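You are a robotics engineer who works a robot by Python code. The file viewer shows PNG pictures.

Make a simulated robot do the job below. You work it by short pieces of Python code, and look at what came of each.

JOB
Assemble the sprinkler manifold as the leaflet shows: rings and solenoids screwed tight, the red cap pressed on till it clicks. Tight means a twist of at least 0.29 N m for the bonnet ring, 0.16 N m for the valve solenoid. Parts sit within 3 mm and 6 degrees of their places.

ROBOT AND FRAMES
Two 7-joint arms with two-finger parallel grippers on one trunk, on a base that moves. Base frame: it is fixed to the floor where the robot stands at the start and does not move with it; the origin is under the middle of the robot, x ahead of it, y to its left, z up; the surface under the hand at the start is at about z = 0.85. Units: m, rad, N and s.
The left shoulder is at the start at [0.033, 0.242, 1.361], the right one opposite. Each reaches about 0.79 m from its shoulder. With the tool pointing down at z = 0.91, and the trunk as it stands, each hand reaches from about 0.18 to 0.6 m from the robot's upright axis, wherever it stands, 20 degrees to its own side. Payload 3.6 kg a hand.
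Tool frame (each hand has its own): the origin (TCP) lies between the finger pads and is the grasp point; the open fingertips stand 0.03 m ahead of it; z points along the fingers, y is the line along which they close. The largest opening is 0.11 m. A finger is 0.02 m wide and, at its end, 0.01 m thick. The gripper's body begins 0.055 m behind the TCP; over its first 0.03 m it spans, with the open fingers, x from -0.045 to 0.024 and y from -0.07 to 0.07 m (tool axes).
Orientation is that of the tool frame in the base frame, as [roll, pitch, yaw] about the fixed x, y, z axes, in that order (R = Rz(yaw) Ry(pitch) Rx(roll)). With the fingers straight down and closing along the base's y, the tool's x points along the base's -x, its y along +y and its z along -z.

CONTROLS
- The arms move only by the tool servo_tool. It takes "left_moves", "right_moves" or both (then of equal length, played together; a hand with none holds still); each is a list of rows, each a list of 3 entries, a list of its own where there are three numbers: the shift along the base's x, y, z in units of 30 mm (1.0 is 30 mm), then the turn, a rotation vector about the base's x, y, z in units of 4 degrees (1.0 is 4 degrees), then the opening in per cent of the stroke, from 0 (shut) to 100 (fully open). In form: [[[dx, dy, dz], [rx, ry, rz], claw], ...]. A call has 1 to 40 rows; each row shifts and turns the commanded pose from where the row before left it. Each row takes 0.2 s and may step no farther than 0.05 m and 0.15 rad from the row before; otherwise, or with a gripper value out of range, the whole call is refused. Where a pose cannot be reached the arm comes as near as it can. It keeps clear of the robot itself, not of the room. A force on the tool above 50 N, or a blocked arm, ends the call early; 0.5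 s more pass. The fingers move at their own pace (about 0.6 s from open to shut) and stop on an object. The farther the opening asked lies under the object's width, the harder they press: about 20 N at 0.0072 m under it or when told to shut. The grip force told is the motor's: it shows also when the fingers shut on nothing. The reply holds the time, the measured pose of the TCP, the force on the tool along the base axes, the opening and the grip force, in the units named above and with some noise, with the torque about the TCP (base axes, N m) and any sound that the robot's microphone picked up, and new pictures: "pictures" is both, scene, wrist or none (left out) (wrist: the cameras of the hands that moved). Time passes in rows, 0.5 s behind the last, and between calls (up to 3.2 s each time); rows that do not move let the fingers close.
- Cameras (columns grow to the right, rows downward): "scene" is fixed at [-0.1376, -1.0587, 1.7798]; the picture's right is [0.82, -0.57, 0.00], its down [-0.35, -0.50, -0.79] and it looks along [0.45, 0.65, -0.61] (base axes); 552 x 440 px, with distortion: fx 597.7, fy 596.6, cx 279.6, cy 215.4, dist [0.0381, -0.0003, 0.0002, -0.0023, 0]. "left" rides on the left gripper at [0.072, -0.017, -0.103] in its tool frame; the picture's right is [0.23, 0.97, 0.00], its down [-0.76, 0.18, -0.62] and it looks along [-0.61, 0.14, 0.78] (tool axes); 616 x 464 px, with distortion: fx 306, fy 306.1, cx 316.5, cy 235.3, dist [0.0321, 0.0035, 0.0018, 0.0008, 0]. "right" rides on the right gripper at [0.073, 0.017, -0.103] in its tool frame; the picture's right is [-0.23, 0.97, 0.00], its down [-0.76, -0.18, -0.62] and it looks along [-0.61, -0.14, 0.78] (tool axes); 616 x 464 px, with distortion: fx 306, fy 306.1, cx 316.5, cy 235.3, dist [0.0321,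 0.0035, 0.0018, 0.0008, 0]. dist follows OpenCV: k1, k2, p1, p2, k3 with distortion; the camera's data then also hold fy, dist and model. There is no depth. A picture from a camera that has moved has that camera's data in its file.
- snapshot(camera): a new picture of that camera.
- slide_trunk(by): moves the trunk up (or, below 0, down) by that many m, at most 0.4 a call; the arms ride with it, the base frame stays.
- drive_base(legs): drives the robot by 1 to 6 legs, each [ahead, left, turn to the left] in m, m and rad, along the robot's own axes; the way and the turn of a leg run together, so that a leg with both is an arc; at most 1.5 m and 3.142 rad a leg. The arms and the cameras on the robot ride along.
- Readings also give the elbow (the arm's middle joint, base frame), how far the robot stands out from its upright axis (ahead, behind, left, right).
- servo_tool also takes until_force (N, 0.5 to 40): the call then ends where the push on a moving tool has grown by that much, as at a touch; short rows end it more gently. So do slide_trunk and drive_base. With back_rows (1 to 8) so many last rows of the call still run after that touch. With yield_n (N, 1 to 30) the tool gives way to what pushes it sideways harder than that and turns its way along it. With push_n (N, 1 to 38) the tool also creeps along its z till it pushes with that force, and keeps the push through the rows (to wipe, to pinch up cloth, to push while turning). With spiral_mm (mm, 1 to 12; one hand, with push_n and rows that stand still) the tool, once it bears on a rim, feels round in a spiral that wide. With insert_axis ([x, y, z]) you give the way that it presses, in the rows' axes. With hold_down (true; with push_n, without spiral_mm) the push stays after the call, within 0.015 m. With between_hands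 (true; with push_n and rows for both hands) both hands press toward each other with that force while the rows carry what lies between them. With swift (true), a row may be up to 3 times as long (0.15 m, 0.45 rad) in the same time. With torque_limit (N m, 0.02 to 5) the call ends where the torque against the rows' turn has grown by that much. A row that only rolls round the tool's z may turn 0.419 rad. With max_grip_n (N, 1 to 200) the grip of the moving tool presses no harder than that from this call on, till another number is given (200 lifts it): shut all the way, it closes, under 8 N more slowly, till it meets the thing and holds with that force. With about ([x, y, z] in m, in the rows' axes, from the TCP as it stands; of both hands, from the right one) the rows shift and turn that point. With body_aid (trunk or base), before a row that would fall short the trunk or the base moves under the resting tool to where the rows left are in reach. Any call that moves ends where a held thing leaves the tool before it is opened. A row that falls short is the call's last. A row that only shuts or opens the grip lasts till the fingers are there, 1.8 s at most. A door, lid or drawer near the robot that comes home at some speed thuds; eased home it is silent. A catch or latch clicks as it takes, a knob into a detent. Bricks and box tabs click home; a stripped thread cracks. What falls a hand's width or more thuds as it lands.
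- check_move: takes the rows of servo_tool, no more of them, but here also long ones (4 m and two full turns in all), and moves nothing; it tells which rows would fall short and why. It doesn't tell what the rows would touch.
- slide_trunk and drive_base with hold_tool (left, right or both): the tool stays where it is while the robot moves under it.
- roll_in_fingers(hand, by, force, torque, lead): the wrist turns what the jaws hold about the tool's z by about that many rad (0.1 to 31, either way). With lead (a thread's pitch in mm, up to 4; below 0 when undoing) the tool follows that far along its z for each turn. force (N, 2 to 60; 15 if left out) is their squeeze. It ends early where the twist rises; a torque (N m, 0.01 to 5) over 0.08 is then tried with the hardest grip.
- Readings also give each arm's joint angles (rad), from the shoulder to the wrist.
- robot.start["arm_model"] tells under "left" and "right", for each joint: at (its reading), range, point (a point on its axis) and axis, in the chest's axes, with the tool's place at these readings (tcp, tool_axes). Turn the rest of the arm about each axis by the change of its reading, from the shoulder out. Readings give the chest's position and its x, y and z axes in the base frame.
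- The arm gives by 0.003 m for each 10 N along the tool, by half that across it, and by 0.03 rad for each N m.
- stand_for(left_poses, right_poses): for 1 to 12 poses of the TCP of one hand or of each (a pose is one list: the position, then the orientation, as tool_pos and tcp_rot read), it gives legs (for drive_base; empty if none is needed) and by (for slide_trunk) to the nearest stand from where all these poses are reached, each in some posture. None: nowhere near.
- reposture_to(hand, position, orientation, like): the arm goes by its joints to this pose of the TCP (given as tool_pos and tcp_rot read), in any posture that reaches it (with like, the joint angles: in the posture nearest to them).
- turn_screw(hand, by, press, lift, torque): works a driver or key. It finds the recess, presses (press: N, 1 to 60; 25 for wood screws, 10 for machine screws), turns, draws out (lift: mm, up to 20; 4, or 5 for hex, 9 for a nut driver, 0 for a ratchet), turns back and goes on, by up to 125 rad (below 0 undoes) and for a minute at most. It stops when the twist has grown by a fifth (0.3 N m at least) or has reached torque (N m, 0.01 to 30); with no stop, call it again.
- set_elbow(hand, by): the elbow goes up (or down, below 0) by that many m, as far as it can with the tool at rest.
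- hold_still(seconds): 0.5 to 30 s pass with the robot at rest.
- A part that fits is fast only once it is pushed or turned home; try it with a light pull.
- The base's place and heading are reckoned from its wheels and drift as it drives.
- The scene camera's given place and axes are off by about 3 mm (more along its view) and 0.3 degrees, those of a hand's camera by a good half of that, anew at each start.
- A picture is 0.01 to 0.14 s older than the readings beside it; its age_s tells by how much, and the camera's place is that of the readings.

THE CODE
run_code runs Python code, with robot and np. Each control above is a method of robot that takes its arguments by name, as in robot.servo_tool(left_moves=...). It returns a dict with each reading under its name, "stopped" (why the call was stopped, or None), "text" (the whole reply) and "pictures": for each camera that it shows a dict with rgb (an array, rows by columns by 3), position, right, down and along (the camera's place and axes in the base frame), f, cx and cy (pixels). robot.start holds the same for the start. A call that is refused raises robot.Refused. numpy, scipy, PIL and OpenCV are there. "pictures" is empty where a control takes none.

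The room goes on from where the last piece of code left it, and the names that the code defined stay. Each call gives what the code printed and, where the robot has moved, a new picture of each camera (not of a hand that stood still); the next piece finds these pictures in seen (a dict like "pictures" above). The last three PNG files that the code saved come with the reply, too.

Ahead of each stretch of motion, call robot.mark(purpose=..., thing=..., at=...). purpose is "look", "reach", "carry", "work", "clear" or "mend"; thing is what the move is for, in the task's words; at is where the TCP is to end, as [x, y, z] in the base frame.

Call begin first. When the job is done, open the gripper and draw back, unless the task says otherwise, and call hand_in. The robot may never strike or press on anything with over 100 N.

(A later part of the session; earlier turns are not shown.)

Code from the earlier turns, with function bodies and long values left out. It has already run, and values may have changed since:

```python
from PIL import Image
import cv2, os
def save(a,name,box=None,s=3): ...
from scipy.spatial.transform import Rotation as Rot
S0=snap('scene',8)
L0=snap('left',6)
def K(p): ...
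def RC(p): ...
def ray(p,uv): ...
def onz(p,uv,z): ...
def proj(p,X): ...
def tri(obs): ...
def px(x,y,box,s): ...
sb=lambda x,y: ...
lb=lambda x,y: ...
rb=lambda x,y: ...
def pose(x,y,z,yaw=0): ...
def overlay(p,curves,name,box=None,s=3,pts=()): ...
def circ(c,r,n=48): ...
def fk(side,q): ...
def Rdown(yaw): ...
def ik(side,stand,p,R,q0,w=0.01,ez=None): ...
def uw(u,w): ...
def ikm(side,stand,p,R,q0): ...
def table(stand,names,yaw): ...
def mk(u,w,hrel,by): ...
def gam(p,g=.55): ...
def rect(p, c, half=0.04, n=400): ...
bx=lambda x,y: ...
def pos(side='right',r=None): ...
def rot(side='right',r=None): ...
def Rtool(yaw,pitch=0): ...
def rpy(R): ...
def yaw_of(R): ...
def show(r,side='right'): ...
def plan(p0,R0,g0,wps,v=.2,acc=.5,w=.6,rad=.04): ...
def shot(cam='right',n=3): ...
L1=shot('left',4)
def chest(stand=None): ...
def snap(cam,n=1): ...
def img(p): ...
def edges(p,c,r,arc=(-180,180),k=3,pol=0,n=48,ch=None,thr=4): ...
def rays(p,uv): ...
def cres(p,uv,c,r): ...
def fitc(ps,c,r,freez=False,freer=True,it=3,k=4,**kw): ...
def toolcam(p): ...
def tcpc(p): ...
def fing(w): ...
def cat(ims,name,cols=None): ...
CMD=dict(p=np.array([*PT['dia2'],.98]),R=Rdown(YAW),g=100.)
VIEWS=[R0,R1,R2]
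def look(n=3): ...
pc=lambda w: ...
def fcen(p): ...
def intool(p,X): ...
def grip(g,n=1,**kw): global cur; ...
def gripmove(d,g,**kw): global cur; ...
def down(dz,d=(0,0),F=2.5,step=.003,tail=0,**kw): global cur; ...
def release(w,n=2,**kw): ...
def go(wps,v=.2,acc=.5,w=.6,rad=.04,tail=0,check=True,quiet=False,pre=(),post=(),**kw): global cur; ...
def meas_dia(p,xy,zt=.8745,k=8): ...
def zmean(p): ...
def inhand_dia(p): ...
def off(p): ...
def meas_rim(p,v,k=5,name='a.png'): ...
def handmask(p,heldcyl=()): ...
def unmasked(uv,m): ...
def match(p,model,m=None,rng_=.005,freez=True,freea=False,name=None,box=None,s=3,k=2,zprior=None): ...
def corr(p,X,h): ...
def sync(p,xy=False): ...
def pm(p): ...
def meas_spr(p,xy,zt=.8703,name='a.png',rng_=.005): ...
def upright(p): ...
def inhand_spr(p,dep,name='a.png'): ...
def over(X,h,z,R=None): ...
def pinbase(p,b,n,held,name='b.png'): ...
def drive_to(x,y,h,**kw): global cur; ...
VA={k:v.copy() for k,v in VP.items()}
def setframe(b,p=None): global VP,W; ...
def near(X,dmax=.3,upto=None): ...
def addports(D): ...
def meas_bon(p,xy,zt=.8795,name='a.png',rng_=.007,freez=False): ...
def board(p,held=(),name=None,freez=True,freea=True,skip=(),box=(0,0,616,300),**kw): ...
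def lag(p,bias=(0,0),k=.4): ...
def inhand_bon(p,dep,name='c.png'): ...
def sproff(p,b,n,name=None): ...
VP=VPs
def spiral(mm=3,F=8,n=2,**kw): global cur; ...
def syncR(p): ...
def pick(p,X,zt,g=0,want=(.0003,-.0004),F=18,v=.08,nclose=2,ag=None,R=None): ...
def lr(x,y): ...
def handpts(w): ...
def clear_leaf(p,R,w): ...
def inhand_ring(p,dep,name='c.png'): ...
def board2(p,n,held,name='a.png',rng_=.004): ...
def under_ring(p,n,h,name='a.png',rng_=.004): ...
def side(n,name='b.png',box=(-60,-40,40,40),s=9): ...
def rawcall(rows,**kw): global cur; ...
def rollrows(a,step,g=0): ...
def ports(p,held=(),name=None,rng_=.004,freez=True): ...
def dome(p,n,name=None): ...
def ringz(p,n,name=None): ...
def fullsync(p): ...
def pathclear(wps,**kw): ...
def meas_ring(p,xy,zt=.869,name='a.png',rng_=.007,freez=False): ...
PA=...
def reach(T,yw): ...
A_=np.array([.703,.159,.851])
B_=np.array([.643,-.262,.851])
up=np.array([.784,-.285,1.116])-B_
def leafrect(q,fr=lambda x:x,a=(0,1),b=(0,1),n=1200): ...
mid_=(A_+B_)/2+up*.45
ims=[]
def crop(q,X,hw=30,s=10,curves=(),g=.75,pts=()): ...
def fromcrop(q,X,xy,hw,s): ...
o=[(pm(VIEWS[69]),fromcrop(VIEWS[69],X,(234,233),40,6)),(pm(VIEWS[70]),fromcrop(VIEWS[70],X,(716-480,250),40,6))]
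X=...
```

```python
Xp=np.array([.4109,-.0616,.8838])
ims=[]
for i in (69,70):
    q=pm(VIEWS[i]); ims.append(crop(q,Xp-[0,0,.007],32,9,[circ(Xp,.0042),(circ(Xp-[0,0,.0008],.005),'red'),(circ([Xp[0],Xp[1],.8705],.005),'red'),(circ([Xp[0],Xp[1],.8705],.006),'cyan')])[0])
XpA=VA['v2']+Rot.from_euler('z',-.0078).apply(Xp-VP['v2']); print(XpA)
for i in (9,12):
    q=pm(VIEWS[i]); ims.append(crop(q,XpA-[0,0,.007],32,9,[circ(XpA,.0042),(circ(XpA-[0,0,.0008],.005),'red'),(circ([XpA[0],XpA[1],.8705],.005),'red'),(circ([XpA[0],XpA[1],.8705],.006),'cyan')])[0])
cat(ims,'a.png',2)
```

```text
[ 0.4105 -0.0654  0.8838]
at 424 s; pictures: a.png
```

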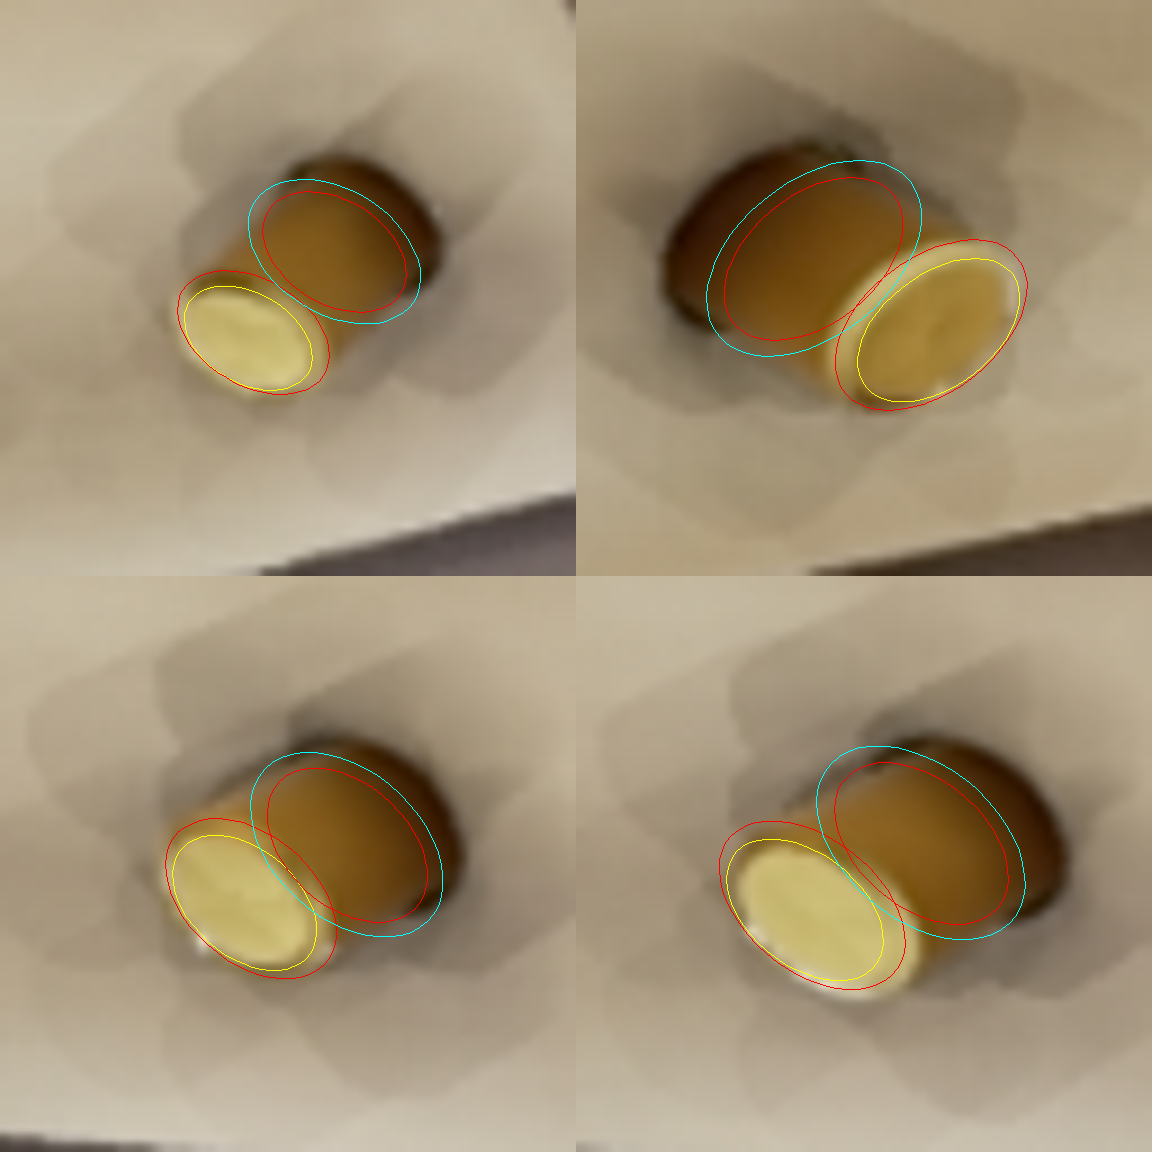

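```python
PA['pl1']=[.4105,-.0654,.8838]; PA['pl2']=[.4015,-.1154,.8838]; PA['pl3']=[.3925,-.1654,.8838]
P0=CMD['p'].copy()
robot.mark(purpose='clear',thing='let go of the tight bonnet ring',at=[float(P0[0]),float(P0[1]),1.0])
r=go([(P0+[0,0,.035],Rdown(2.98),None),([P0[0],P0[1]-.008,1.0],Rdown(2.9),pc(.06))],v=.15,rad=.015)
robot.mark(purpose='reach',thing='first plunger',at=[.411,-.062,.90])
r=drive_to(.049,.100,.15)
p=look(); fullsync(p); overlay(gam(p,.6),[circ(VP[k],.0105) for k in('p1','p2','p3')]+[circ(W(PA[k]),.005) for k in('pl1','pl2','pl3')],'a.png',(0,0,616,330),2)
```

```text
t424.8 stop=None pos=[0.4415 0.0523 0.9987] yaw=2.898 z=[ 0.002  0.003 -1.   ] F=[-0.1, 0.3, 0.8] M=[-0.02, 0.0, 0.02] w=0.0604 gf=0.0
   q [1.585, 0.782, -1.737, 2.196, 1.918, -1.709, -0.307] el [0.5518, -0.2115, 1.236] chest [0.079, -0.012, 1.2608]
    right joints allow a turn about the tool's z of : [3.491, -2.793]
   leg [0.0479 0.126 ] -0.483
t426.8 stop=None pos=[ 0.4294 -0.0025  0.9992] yaw=2.413 z=[ 0.  0. -1.] F=[-0.1, 0.2, -0.4] M=[-0.02, 0.04, -0.02] w=0.0604 gf=0.0
   q [1.587, 0.78, -1.737, 2.194, 1.92, -1.71, -0.309] el [0.404, -0.2886, 1.2348] chest [0.0797, 0.1104, 1.261]
   base [0.0477, 0.1046, 0.152] [0.42, 0.318, 0.592, 0.507]
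   cam-tcp [ 0.4297 -0.0022  1.0006] -cmd [0.3318 0.2965 1.3974] read-cmd [0. 0. 0.] zc [-0.0007  0.0011 -1.    ]
at 427 s; pictures: scene, right, left, a.png
```

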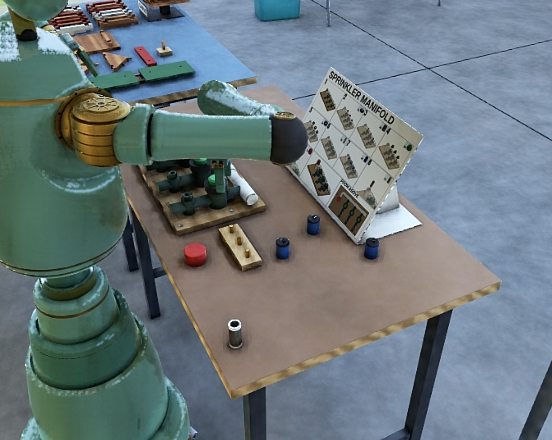

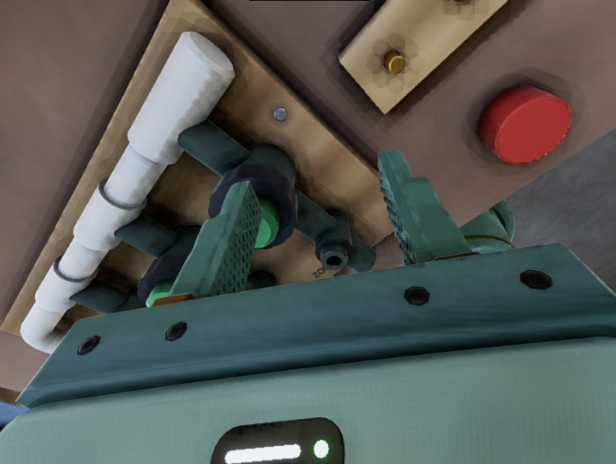

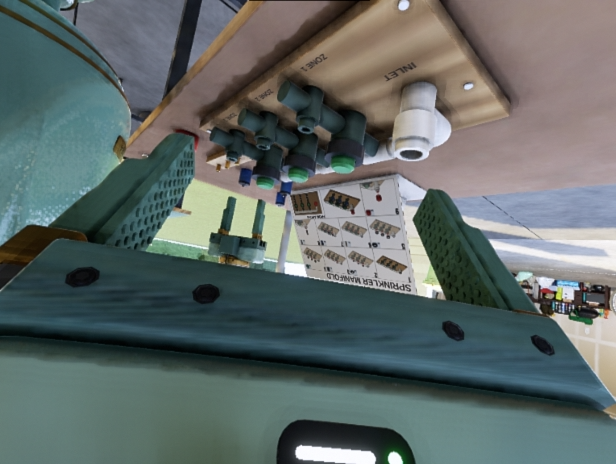

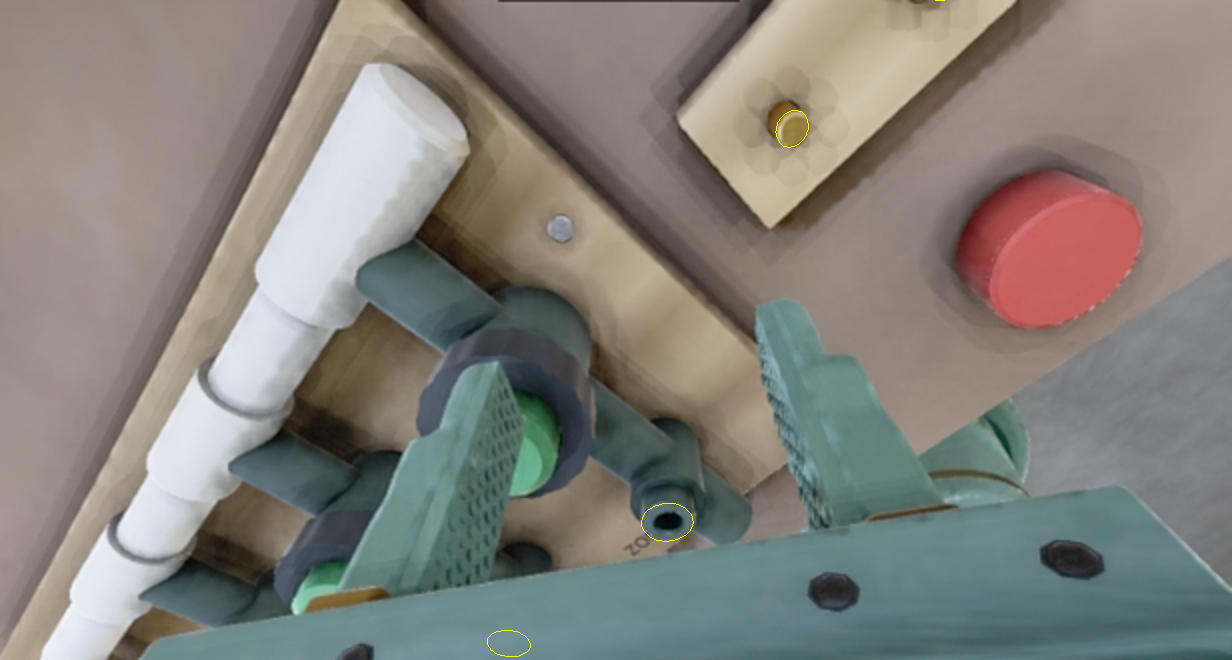

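```python
X=W(PA['pl1']); R=Rdown(2.3)
r=go([([X[0]+.003,X[1]+.006,.965],R,pc(.034)),([X[0],X[1],.926],None,pc(.026))],v=.15,rad=.03,tail=2)
p=look()
def meas_pl(p,xy,zt=.8838,name='a.png',rng_=.004):
    z=zt+p['tc'][2]-zmean(p); x,y=xy
    C=match(p,[([x,y,z],.0040,(-180,180),0),([x,y,z-.0012],.0052,(-180,180),0)],handmask(p),freez=False,rng_=rng_)
    c=C[0]; crop(p,c-[0,0,.007],30,12,[circ(c,.004),(circ(c-[0,0,.0012],.0052),'red'),(circ(c-[0,0,.0175],.0052),'red'),(circ(c-[0,0,.0175],.006),'cyan')])[0].save(name)
    print('   plunger',c,'tool',intool(p,c)); return c
Xq=meas_pl(p,X[:2])
```

```text
t428.6 stop=None pos=[ 0.411  -0.0607  0.9271] yaw=2.300 z=[ 0.  0. -1.] F=[0.2, -0.1, -0.3] M=[-0.02, -0.02, 0.01] w=0.026 gf=0.1
   q [1.386, 0.96, -1.794, 2.231, 1.627, -1.578, -0.339] el [0.3627, -0.3358, 1.1997] chest [0.0793, 0.1099, 1.2611]
    right joints allow a turn about the tool's z of : [3.316, -2.618]
    right_mean force : [-0.19, 0.0, -0.17]
   cam-tcp [ 0.4099 -0.0611  0.9259] -cmd [-0.9732  0.4931 -0.0991] read-cmd [0.1112 0.9413 1.1   ] zc [-0.0001 -0.     -1.    ]
   match shift [-0.9631 -0.1301  0.    ] ang 0.0 res [(72, 0.47), (64, -0.1)] mad 0.163
   plunger [ 0.4099 -0.0618  0.8832] tool [0.0005 0.0004 0.0427]
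at 429 s; pictures: scene, right, a.png
```

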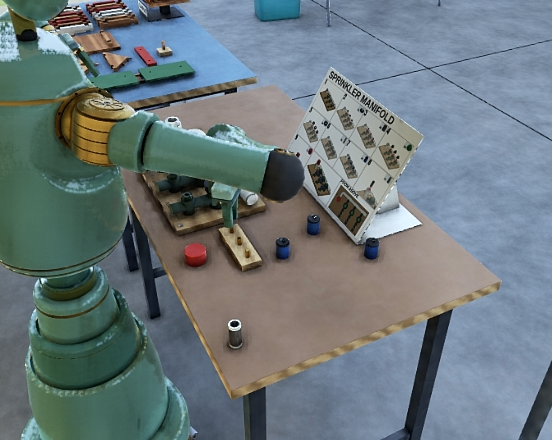

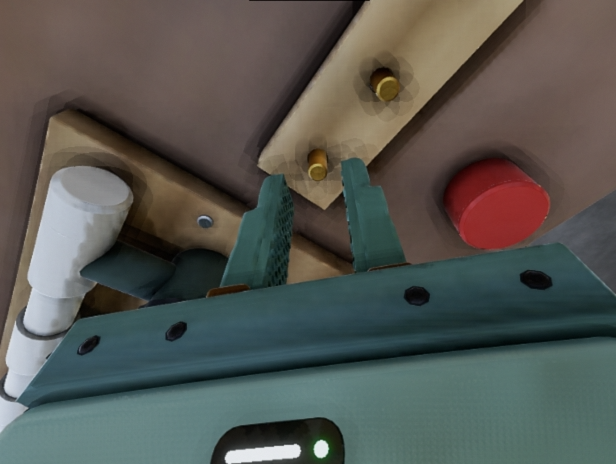

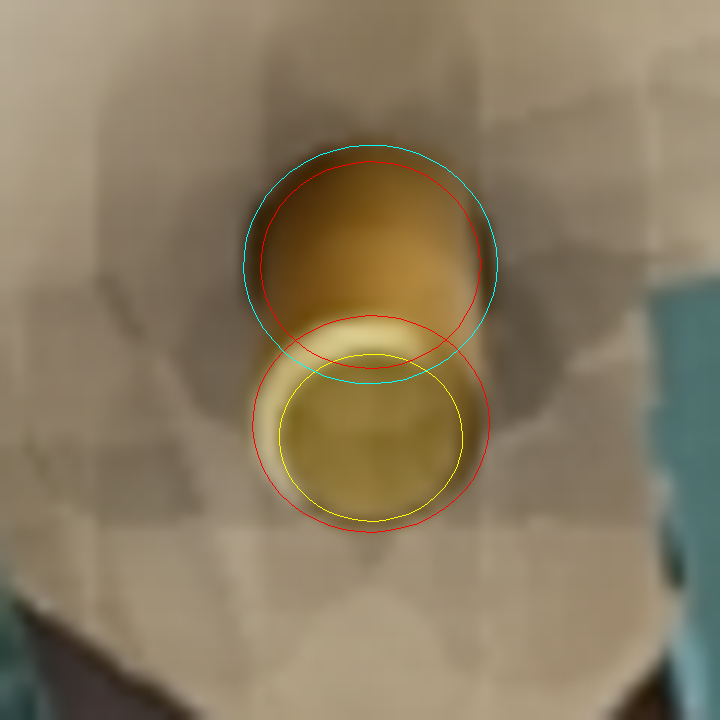

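```python
r=pick(p,Xq,.9005,F=20,want=(.0005,-.0003))
p=look(); dep=zmean(p)-.8838; print(dep)
f=upright(p); c=np.array([0.0005,.0003,-dep])
crop(f,c-[0,0,.007],32,12,[circ(c,.004),(circ(c-[0,0,.0012],.0052),'red'),(circ(c-[0,0,.0175],.0052),'red')],g=.6)[0].save('a.png')
```

```text
shift [ -0.8662   0.1048 -26.0004]
t430.5 stop=None pos=[ 0.4087 -0.0612  0.8995] yaw=2.300 z=[ 0.  0. -1.] F=[-0.9, -0.3, 0.0] M=[0.01, -0.01, 0.02] w=0.0086 gf=20.0
   q [1.318, 0.944, -1.806, 2.182, 1.543, -1.525, -0.368] el [0.3616, -0.333, 1.1864] chest [0.0793, 0.1099, 1.2611]
    right joints allow a turn about the tool's z of : [3.316, -2.618]
    right_mean force : [0.16, 0.18, -0.07]
   cam-tcp [ 0.4097 -0.0623  0.8994] -cmd [-0.2802 -0.7273 -0.6468] read-cmd [-1.3227  0.3365 -0.4996] zc [-0.0013 -0.0014 -1.    ]
0.015626366679651893
at 431 s; pictures: scene, right, a.png
```

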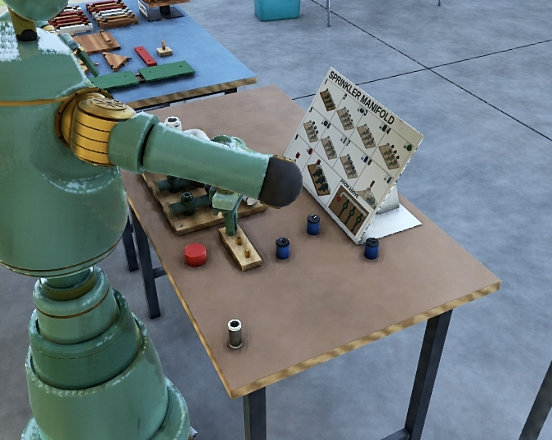

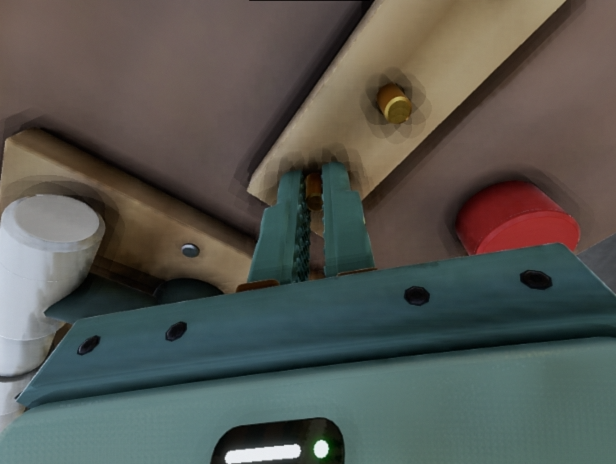

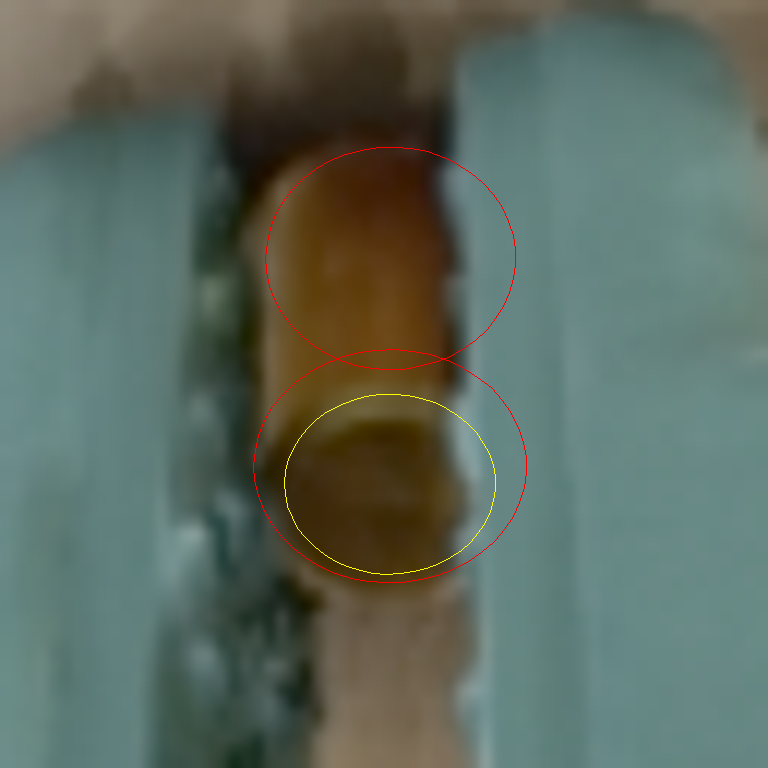

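```python
Rpl_a=p
P0=CMD['p'].copy(); R=Rdown(2.9); T=over(VP['p3'],(-.0003,-.0003),.981,R)
robot.mark(purpose='carry',thing='plunger into the far solenoid port',at=[float(T[0]),float(T[1]),0.955])
pre=[[[0,0,z/.03],[0,0,0],0] for z in(.004,.009,.014)]; CMD['p']=P0+[0,0,.027]
r=go([(P0+[-.004,0,.095],Rdown(2.35),None),([.385,.12,1.008],Rdown(2.65),None),(T+[0,-.005,.022],R,None),(T,None,None)],v=.22,rad=.04,tail=2,pre=pre)
p=look(5); f=upright(p)
crop(p,VP['p3']+[0,0,.012],50,9,[circ(VP['p3'],.0105),circ(VP['p3'],.0058)],g=.6)[0].save('a.png'); side('p3',box=(-40,-25,40,55),s=10)
```

```text
t434.0 stop=None pos=[0.3903 0.2873 0.9827] yaw=2.898 z=[ 0.004 -0.    -1.   ] F=[0.4, 0.0, -0.8] M=[-0.02, -0.02, 0.02] w=0.0086 gf=19.8
   q [1.492, -0.176, -1.681, 1.422, 1.962, -1.77, -0.581] el [0.4164, -0.0004, 1.2071] chest [0.0794, 0.1101, 1.2611]
    right joints allow a turn about the tool's z of : [4.014, -2.618]
    right_mean force : [0.01, 0.02, -0.65]
   cam-tcp [0.3901 0.2866 0.9824] -cmd [-1.5219 -0.7124  1.3796] read-cmd [-1.3122 -0.0123  1.7   ] zc [ 0.0022  0.0008 -1.    ]
at 434 s; pictures: scene, right, a.png, b.png
```

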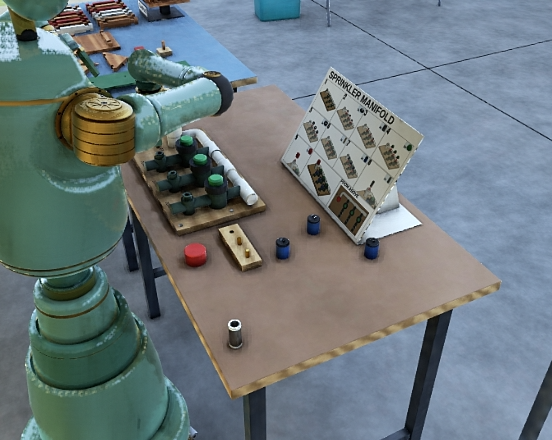

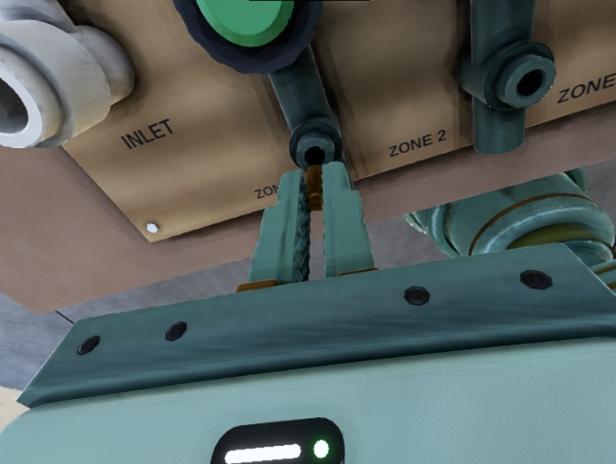

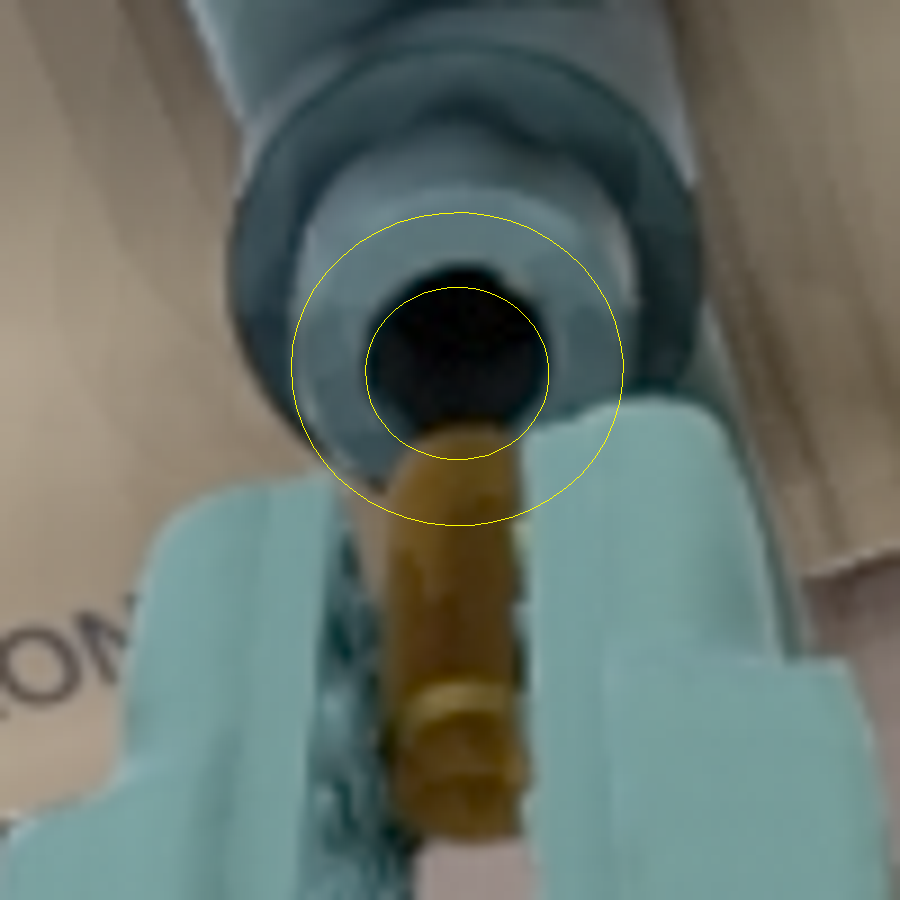

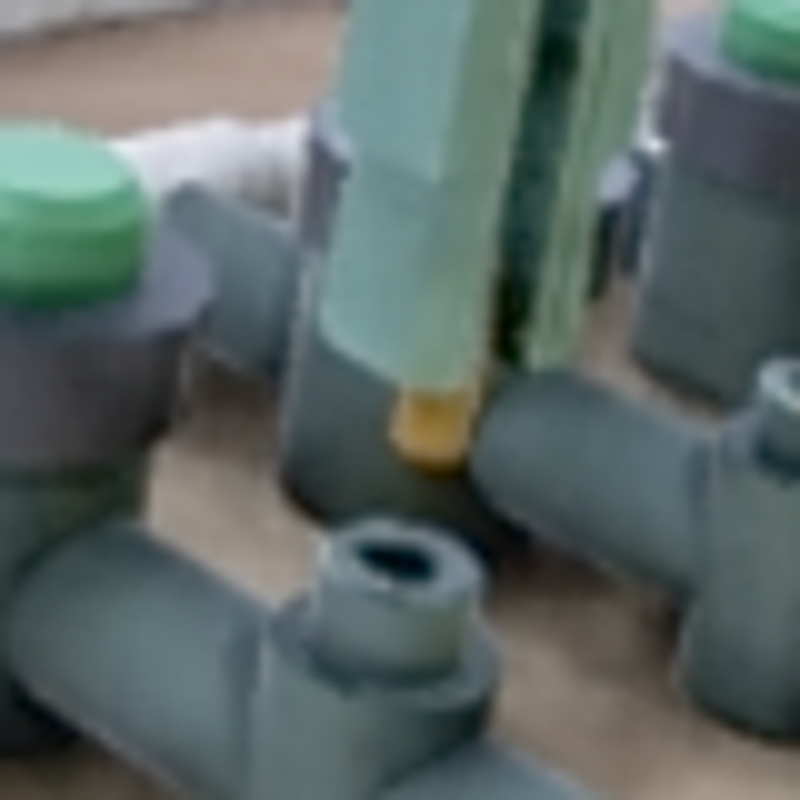

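```python
Rpl_b=p
def plmask(p,dep,L=.030):
    return handmask(p,[(.0056,dep,dep+L)])
def meas_port(p,n,dep,others=(),name='a.png',rng_=.003,held=None):
    m=plmask(p,dep) if held is None else held; dz=p['tc'][2]-zmean(p)
    def mod(k): 
        v=VP[k]+[0,0,dz]; return [(v,.0057,(-180,180),1),(v,.0105,(-180,180),0)]
    out=[]
    C=match(p,mod(n),m,freez=False,rng_=rng_); print('   port tool',intool(p,C[0])); out.append(C[0])
    if others:
        M=mod(n)+sum([mod(k) for k in others],[])
        C2=match(p,M,m,freez=True,freea=True,rng_=rng_); print('   port tool (with neighbours)',intool(p,C2[0])); out.append(C2[0])
    c=out[0]; crop(p,c+[0,0,.006],36,12,[circ(c,.0105),circ(c,.0057),(circ(c-[0,0,.011],.0155),'red')],g=.55)[0].save(name)
    return out
o=meas_port(p,'p3',dep,('p2',))
f=upright(p); ims=[]
for c in ([-.0003,.0003,-dep],):
    c=np.array(c)
    ims.append(crop(f,c-[0,0,.013],30,15,[circ(c,.004),(circ(c-[0,0,.0012],.0052),'red'),(circ(c-[0,0,.0288],.0052),'red'),circ(c-[0,0,.030],.004)],g=.5)[0])
cat(ims,'b.png')
```

```text
match shift [ 1.401  -0.7112  0.    ] ang 0.0 res [(52, 0.06), (45, 0.35)] mad 0.271
   port tool [ 0.0024 -0.0009  0.061 ]
   match shift [ 1.4335 -0.6535  0.1077] ang -0.0064 res [(53, 0.06), (45, 0.4), (72, -0.0), (71, 0.41)] mad 0.245
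   port tool (with neighbours) [ 0.0024 -0.001   0.0609]
at 434 s; pictures: a.png, b.png
```

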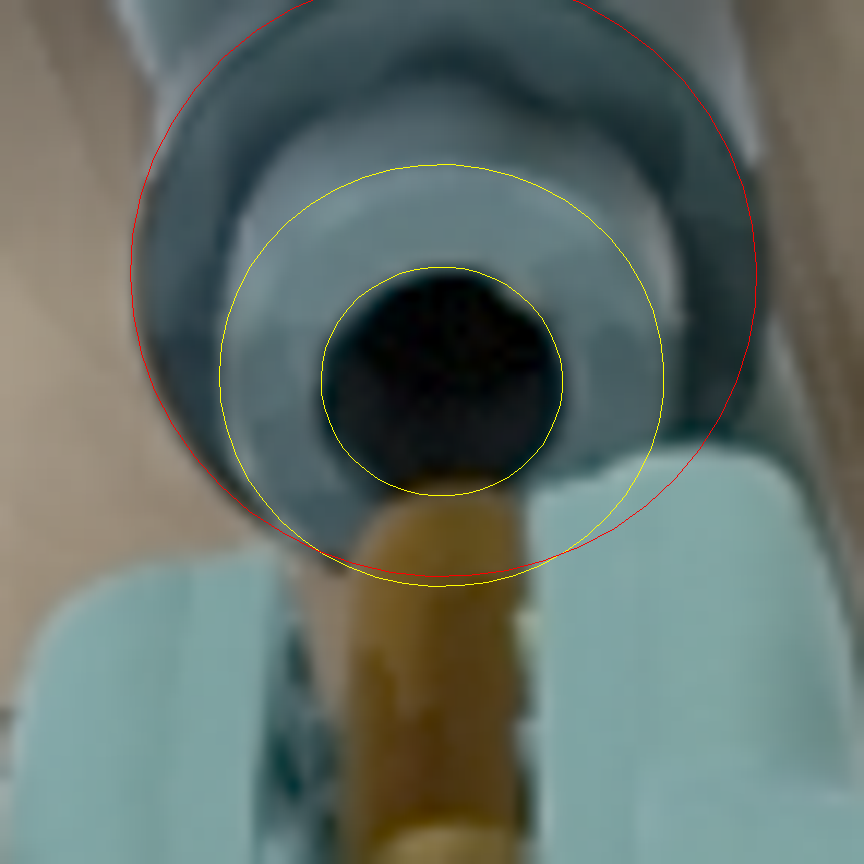

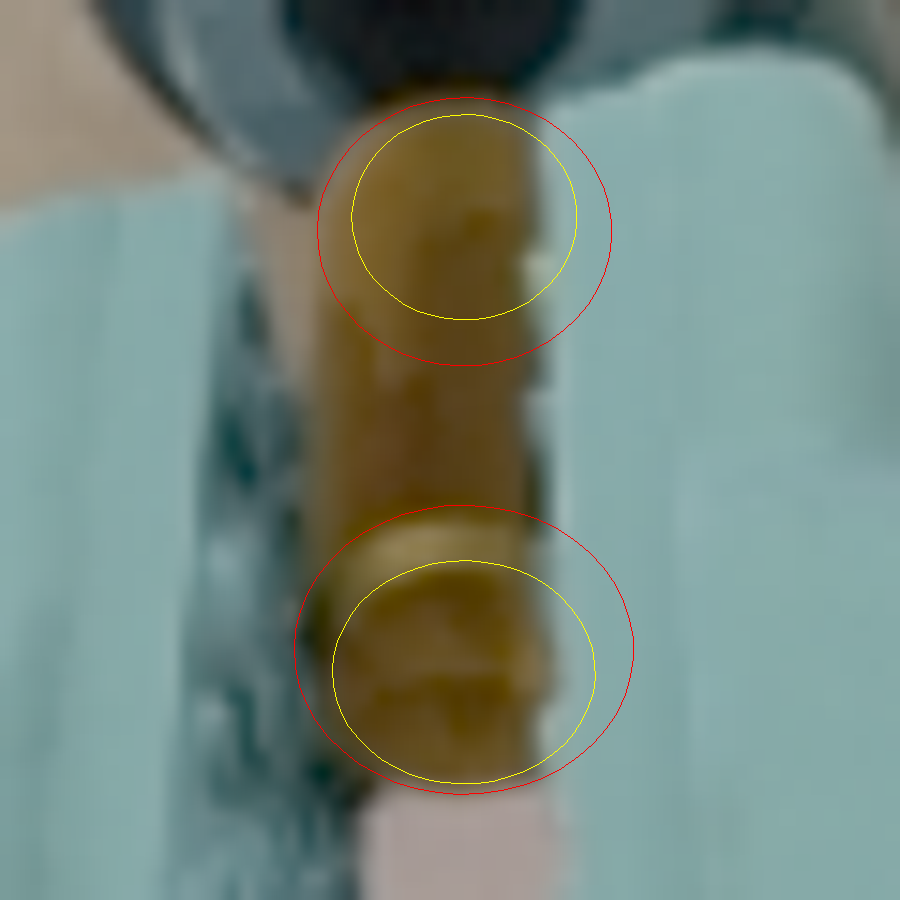

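```python
h=np.array([-.0006,-.0003,dep]); d=corr(p,o[0],h)+lag(p); print(d)
r=down(.0295,d,F=3,step=.0027)
p=look(); print('tcp over port',(zmean(p)-VP['p3'][2])*1000)
crop(p,VP['p3']+[0,0,.005],45,10,[],g=.55)[0].save('a.png'); side('p3',box=(-40,-25,40,55),s=10)
```

```text
corr [ 3.0789 -0.1185]
[ 0.0025 -0.0003]
t436.1 stop=stopped in row 8 (right hand): the force on the tool changed by as much as was asked; the commanded pose now lies on the row's line, as far along as the tool got pos=[0.3932 0.2869 0.9645] yaw=2.898 z=[ 0.006 -0.001 -1.   ] F=[0.2, 0.1, 0.8] M=[0.02, 0.01, 0.01] w=0.0086 gf=20.2
   q [1.456, -0.178, -1.693, 1.391, 1.92, -1.749, -0.613] el [0.4132, -0.0004, 1.194] chest [0.0792, 0.1102, 1.261]
    right joints allow a turn about the tool's z of : [4.014, -2.443]
    stopped in row 8 (right hand) : the force on the tool changed by as much as was asked; the commanded pose now lies on the row's line, as far along as the tool got
   went [  2.9  -0.4 -18.2]
   cam-tcp [0.3939 0.2864 0.9656] -cmd [-0.1758 -0.6731  2.8367] read-cmd [-0.9243 -0.1489  1.7   ] zc [ 0.0045  0.001  -1.    ]
tcp over port 43.56833103841306
at 436 s; pictures: scene, right, a.png, b.png
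```

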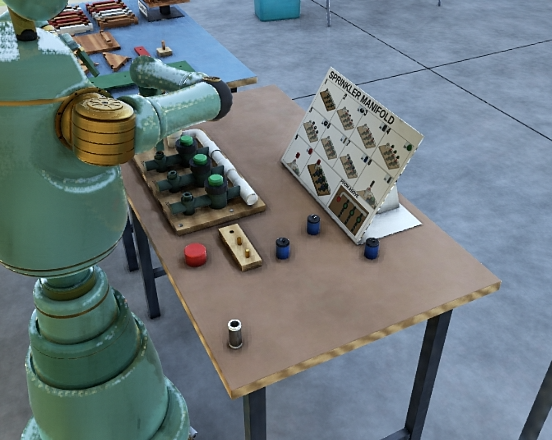

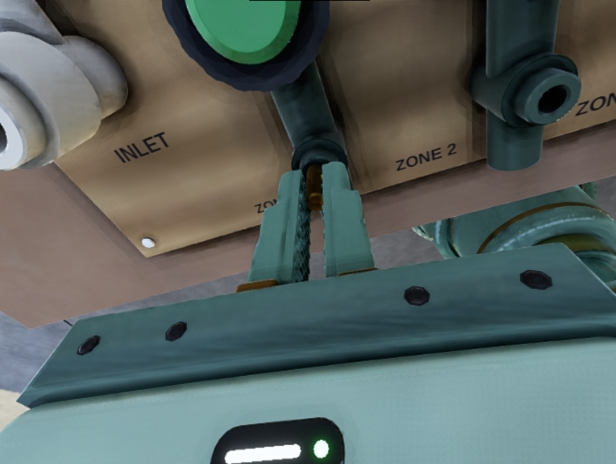

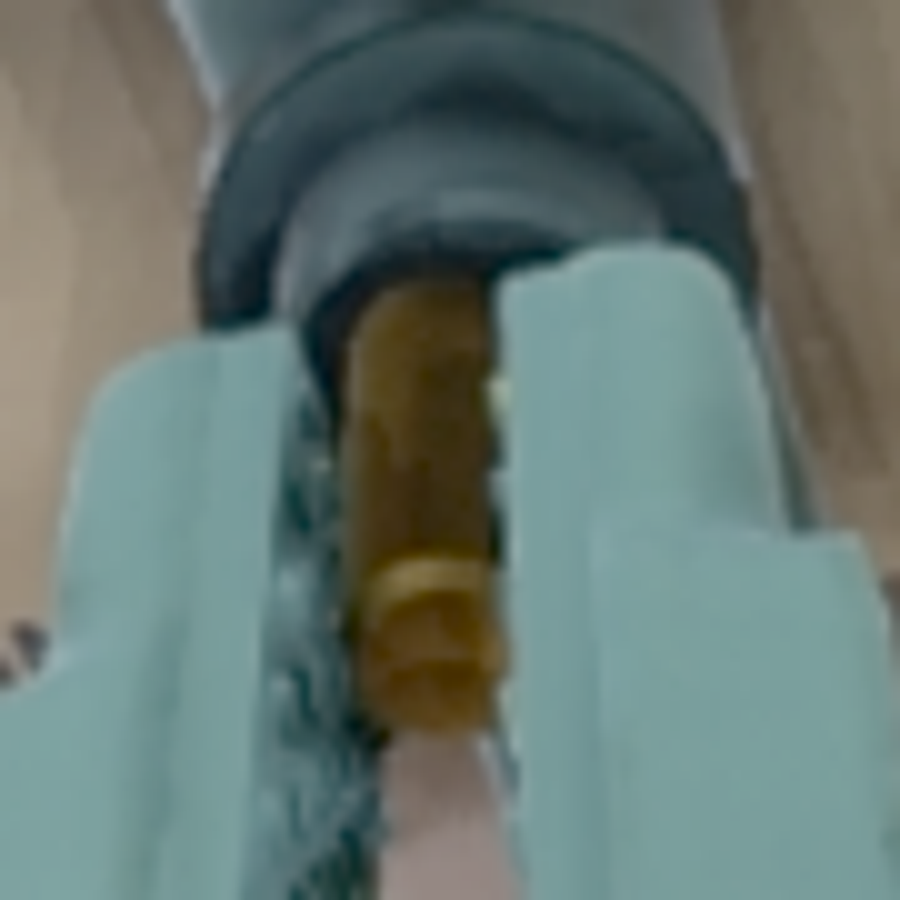

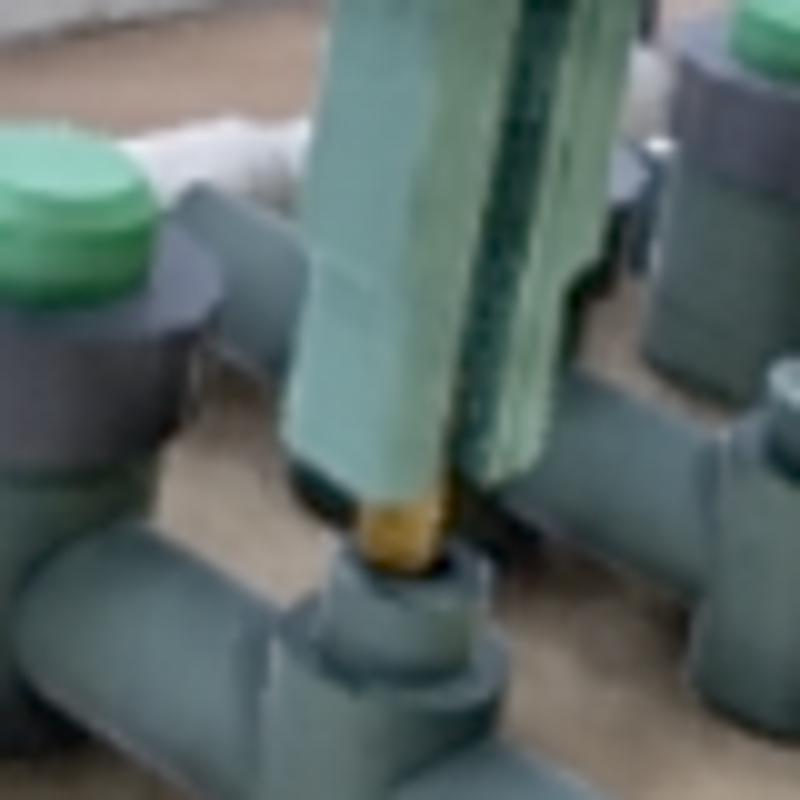

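```python
Rpl_c=p
def port2(p,n,others,m,name=None,rng_=.003,freez=True):
    dz=p['tc'][2]-zmean(p); M=[(VP[n]+[0,0,dz-.0105],.0157,(90,270),0)]
    for k in others: M+=[(VP[k]+[0,0,dz],.0057,(-180,180),1),(VP[k]+[0,0,dz],.0108,(-180,180),0),(VP[k]+[0,0,dz-.0105],.0157,(90,270),0)]
    C=match(p,M,m,freez=freez,freea=True,rng_=rng_,name=name,box=(270,40,600,200),s=3.5); print('   port tool',intool(p,C[0]+[0,0,.0105])); return C[0]+[0,0,.0105]
for q in (Rpl_b,Rpl_c):
    port2(q,'p3',('p2',),plmask(q,dep),'a.png'); port2(q,'p3',(),plmask(q,dep),freez=False)
ims=[]
for q in (Rpl_b,Rpl_c):
    f=upright(q); c=np.array([-.0007,.0003,-dep]); ims.append(crop(f,c-[0,0,.013],30,9,[circ(c,.004),(circ(c-[0,0,.0012],.0052),'red'),(circ(c-[0,0,.0308],.0052),'red')],g=.45)[0])
cat(ims,'b.png')
```

```text
match shift [ 1.1042 -1.0071 -0.9917] ang -0.0087 res [(36, 0.04), (72, -0.08), (72, 0.15), (34, 0.5)] mad 0.154
   port tool [ 0.0022 -0.0006  0.062 ]
   match shift [ 1.3267 -1.2209  0.    ] ang 0.0 res [(36, 0.01)] mad 0.075
   port tool [ 0.0025 -0.0004  0.061 ]
   match shift [ 1.2979 -1.748  -1.6114] ang -0.0055 res [(31, 0.01), (72, -0.08), (72, 0.09), (35, 0.44)] mad 0.161
   port tool [-0.0013  0.0008  0.0452]
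   match shift [ 1.7801 -2.0867  0.    ] ang 0.0 res [(31, -0.0)] mad 0.099
   port tool [-0.0007  0.001   0.0436]
at 436 s; pictures: a.png, b.png
```

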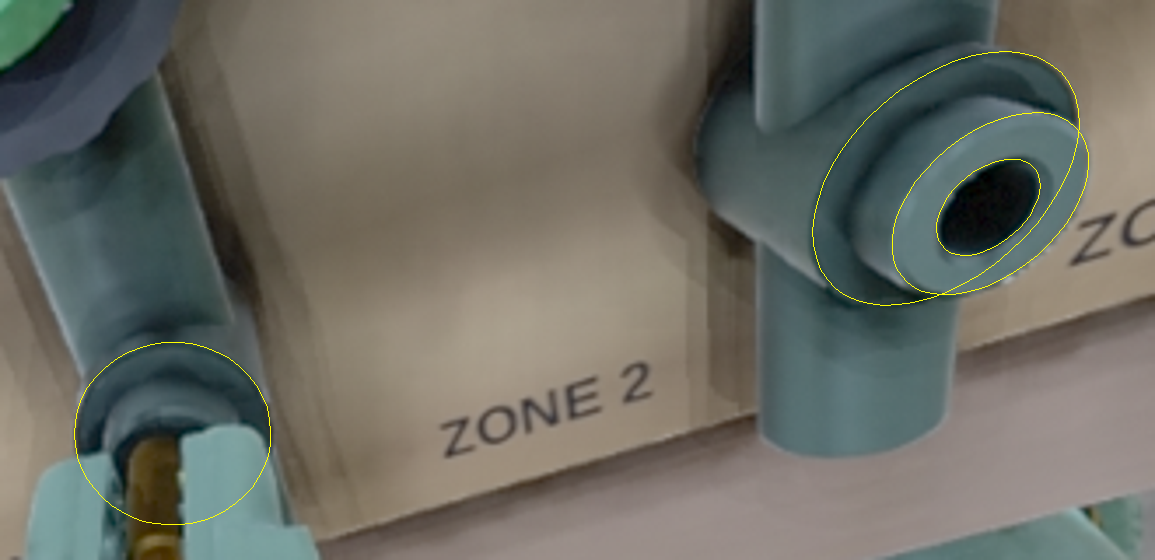

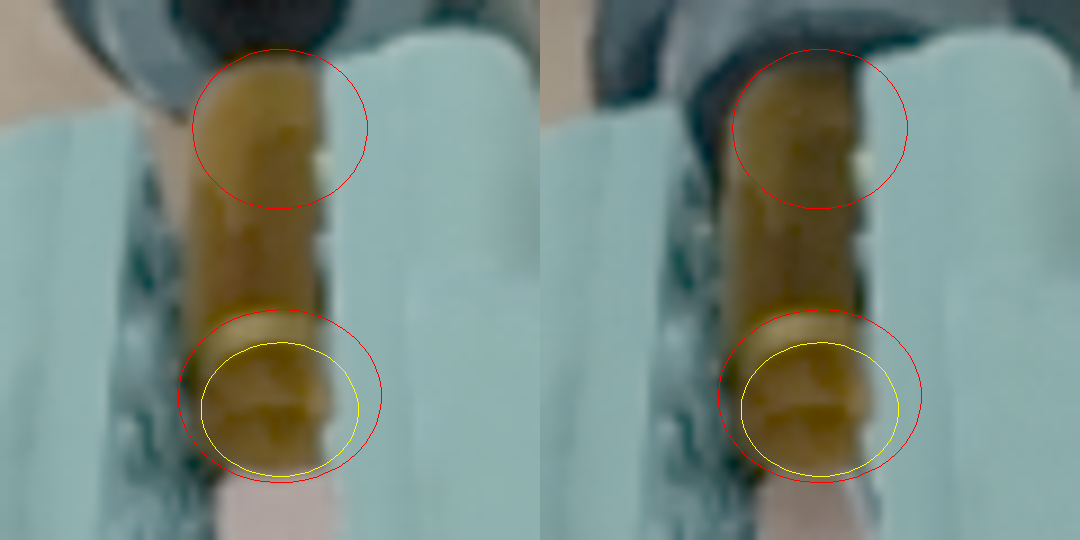

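```python
d=(p['Rc']@np.array([-.0003,.0008,0]))[:2]
r=down(.013,d,F=5,step=.0019)
p=look(); print('tcp over port',(zmean(p)-VP['p3'][2])*1000)
crop(p,VP['p3']+[0,0,.005],45,10,[],g=.55)[0].save('a.png'); side('p3',box=(-40,-25,40,55),s=10)
port2(p,'p3',('p2',),plmask(p,dep))
```

```text
t437.4 stop=stopped in row 4 (right hand): the force on the tool changed by as much as was asked; the commanded pose now lies on the row's line, as far along as the tool got pos=[0.3944 0.2862 0.9662] yaw=2.898 z=[ 0.004 -0.    -1.   ] F=[-0.7, 0.3, 1.6] M=[0.02, -0.01, -0.01] w=0.0086 gf=19.8
   q [1.454, -0.175, -1.693, 1.396, 1.918, -1.747, -0.611] el [0.4157, -0.0033, 1.1951] chest [0.0802, 0.1094, 1.2611]
    right joints allow a turn about the tool's z of : [4.014, -2.443]
    stopped in row 4 (right hand) : the force on the tool changed by as much as was asked; the commanded pose now lies on the row's line, as far along as the tool got
   went [ 1.2 -0.7  1.7]
   cam-tcp [0.3936 0.2858 0.9655] -cmd [-0.0225 -0.4997  0.9756] read-cmd [ 0.7584 -0.1439  1.7   ] zc [ 0.0026  0.0014 -1.    ]
tcp over port 44.337817843870255
   match shift [ 1.1128 -1.2997 -0.5591] ang -0.0079 res [(31, -0.01), (72, -0.1), (72, 0.09), (34, 0.42)] mad 0.156
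   port tool [-0.0013 -0.0002  0.0449]
at 437 s; pictures: scene, a.png, b.png
```

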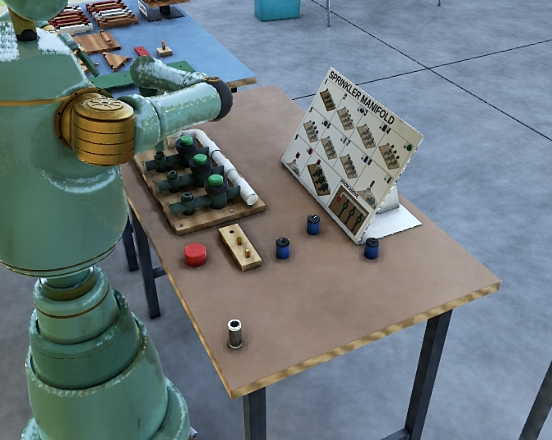

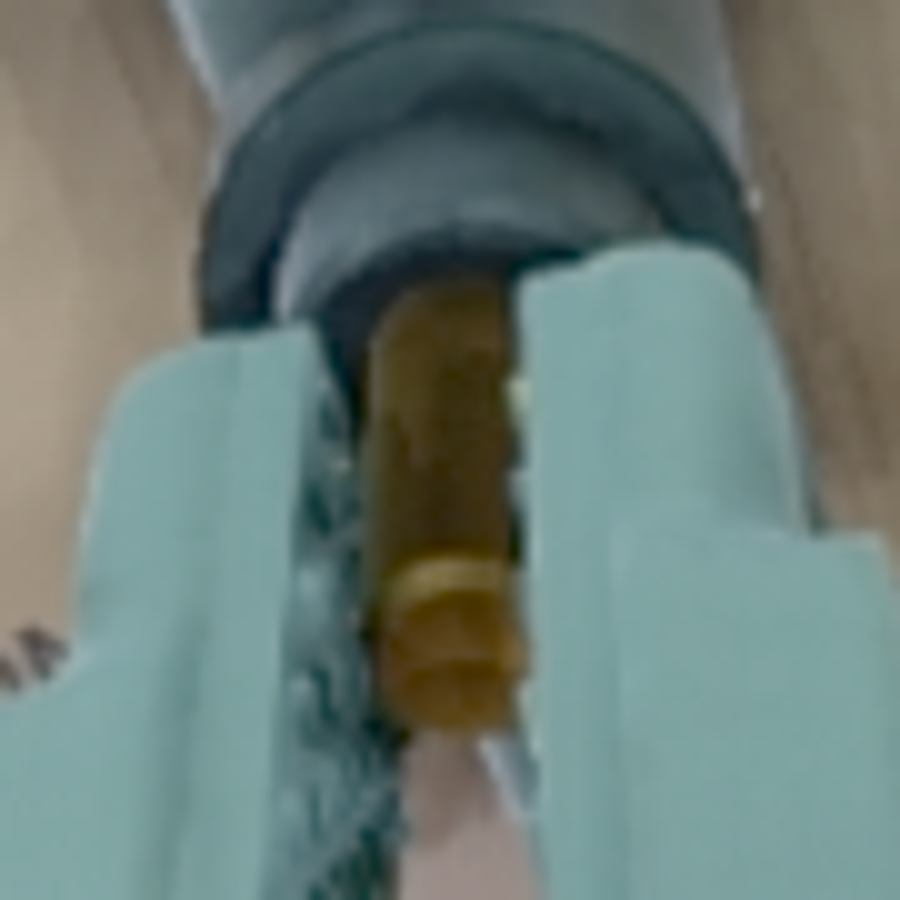

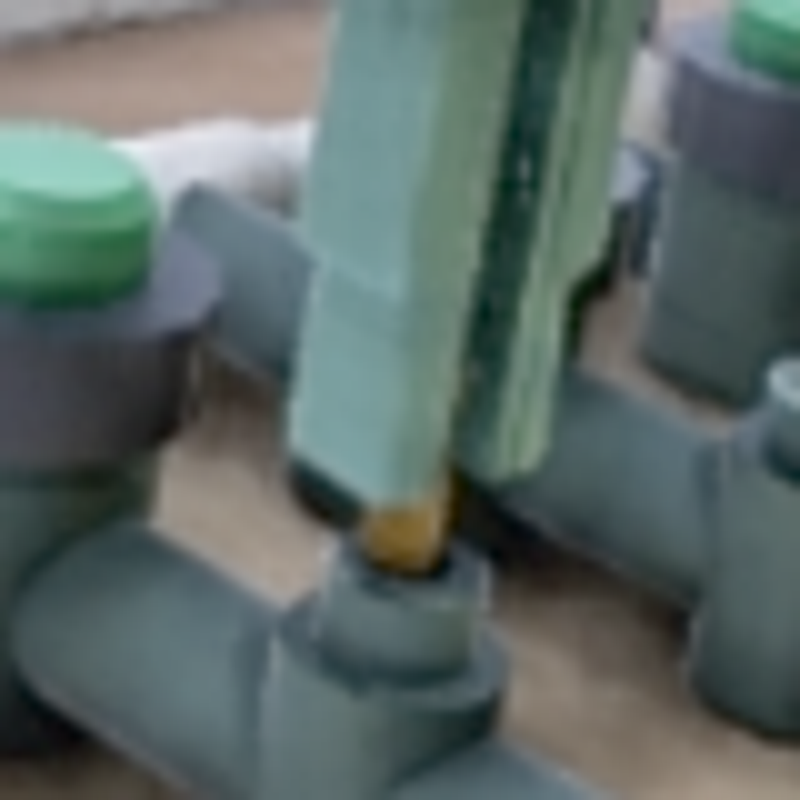

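```python
p=look(12); Rpl_d=p
c=port2(p,'p3',('p2',),plmask(p,dep),freez=False)
def enh(q,lo=0,hi=110,g=.8):
    o=dict(q); a=q['all'][0]; o['rgb']=(255*np.clip((a-lo)/(hi-lo),0,1)**g).astype(np.uint8); return o
u,v=proj(p,c)[0]; b=(int(u)-24,int(v)-30,int(u)+24,int(v)+18)
im1=overlay(enh(p,0,70),[],None,b,14); im2=overlay(enh(p,0,70),[circ(c,.0108),circ(c,.0057),(circ(c-[0,0,.0105],.0157),'red')],None,b,14)
cat([im1,im2],'a.png')
L=shot('left',12); u,v=proj(L,VP['p3'])[0].astype(int); overlay(enh(L,0,170),[],None,(u-18,v-18,u+18,v+18),24).rotate(180).save('b.png')
```

```text
cam-tcp [0.3936 0.2858 0.9655] -cmd [-0.0225 -0.4997  0.9756] read-cmd [ 0.7584 -0.1439  1.7   ] zc [ 0.0026  0.0014 -1.    ]
   match shift [ 1.225  -1.0115 -0.    ] ang -0.0061 res [(31, 0.06), (72, -0.11), (72, 0.05), (33, 0.42)] mad 0.211
   port tool [-0.0013 -0.0005  0.0443]
at 437 s; pictures: a.png, b.png
```

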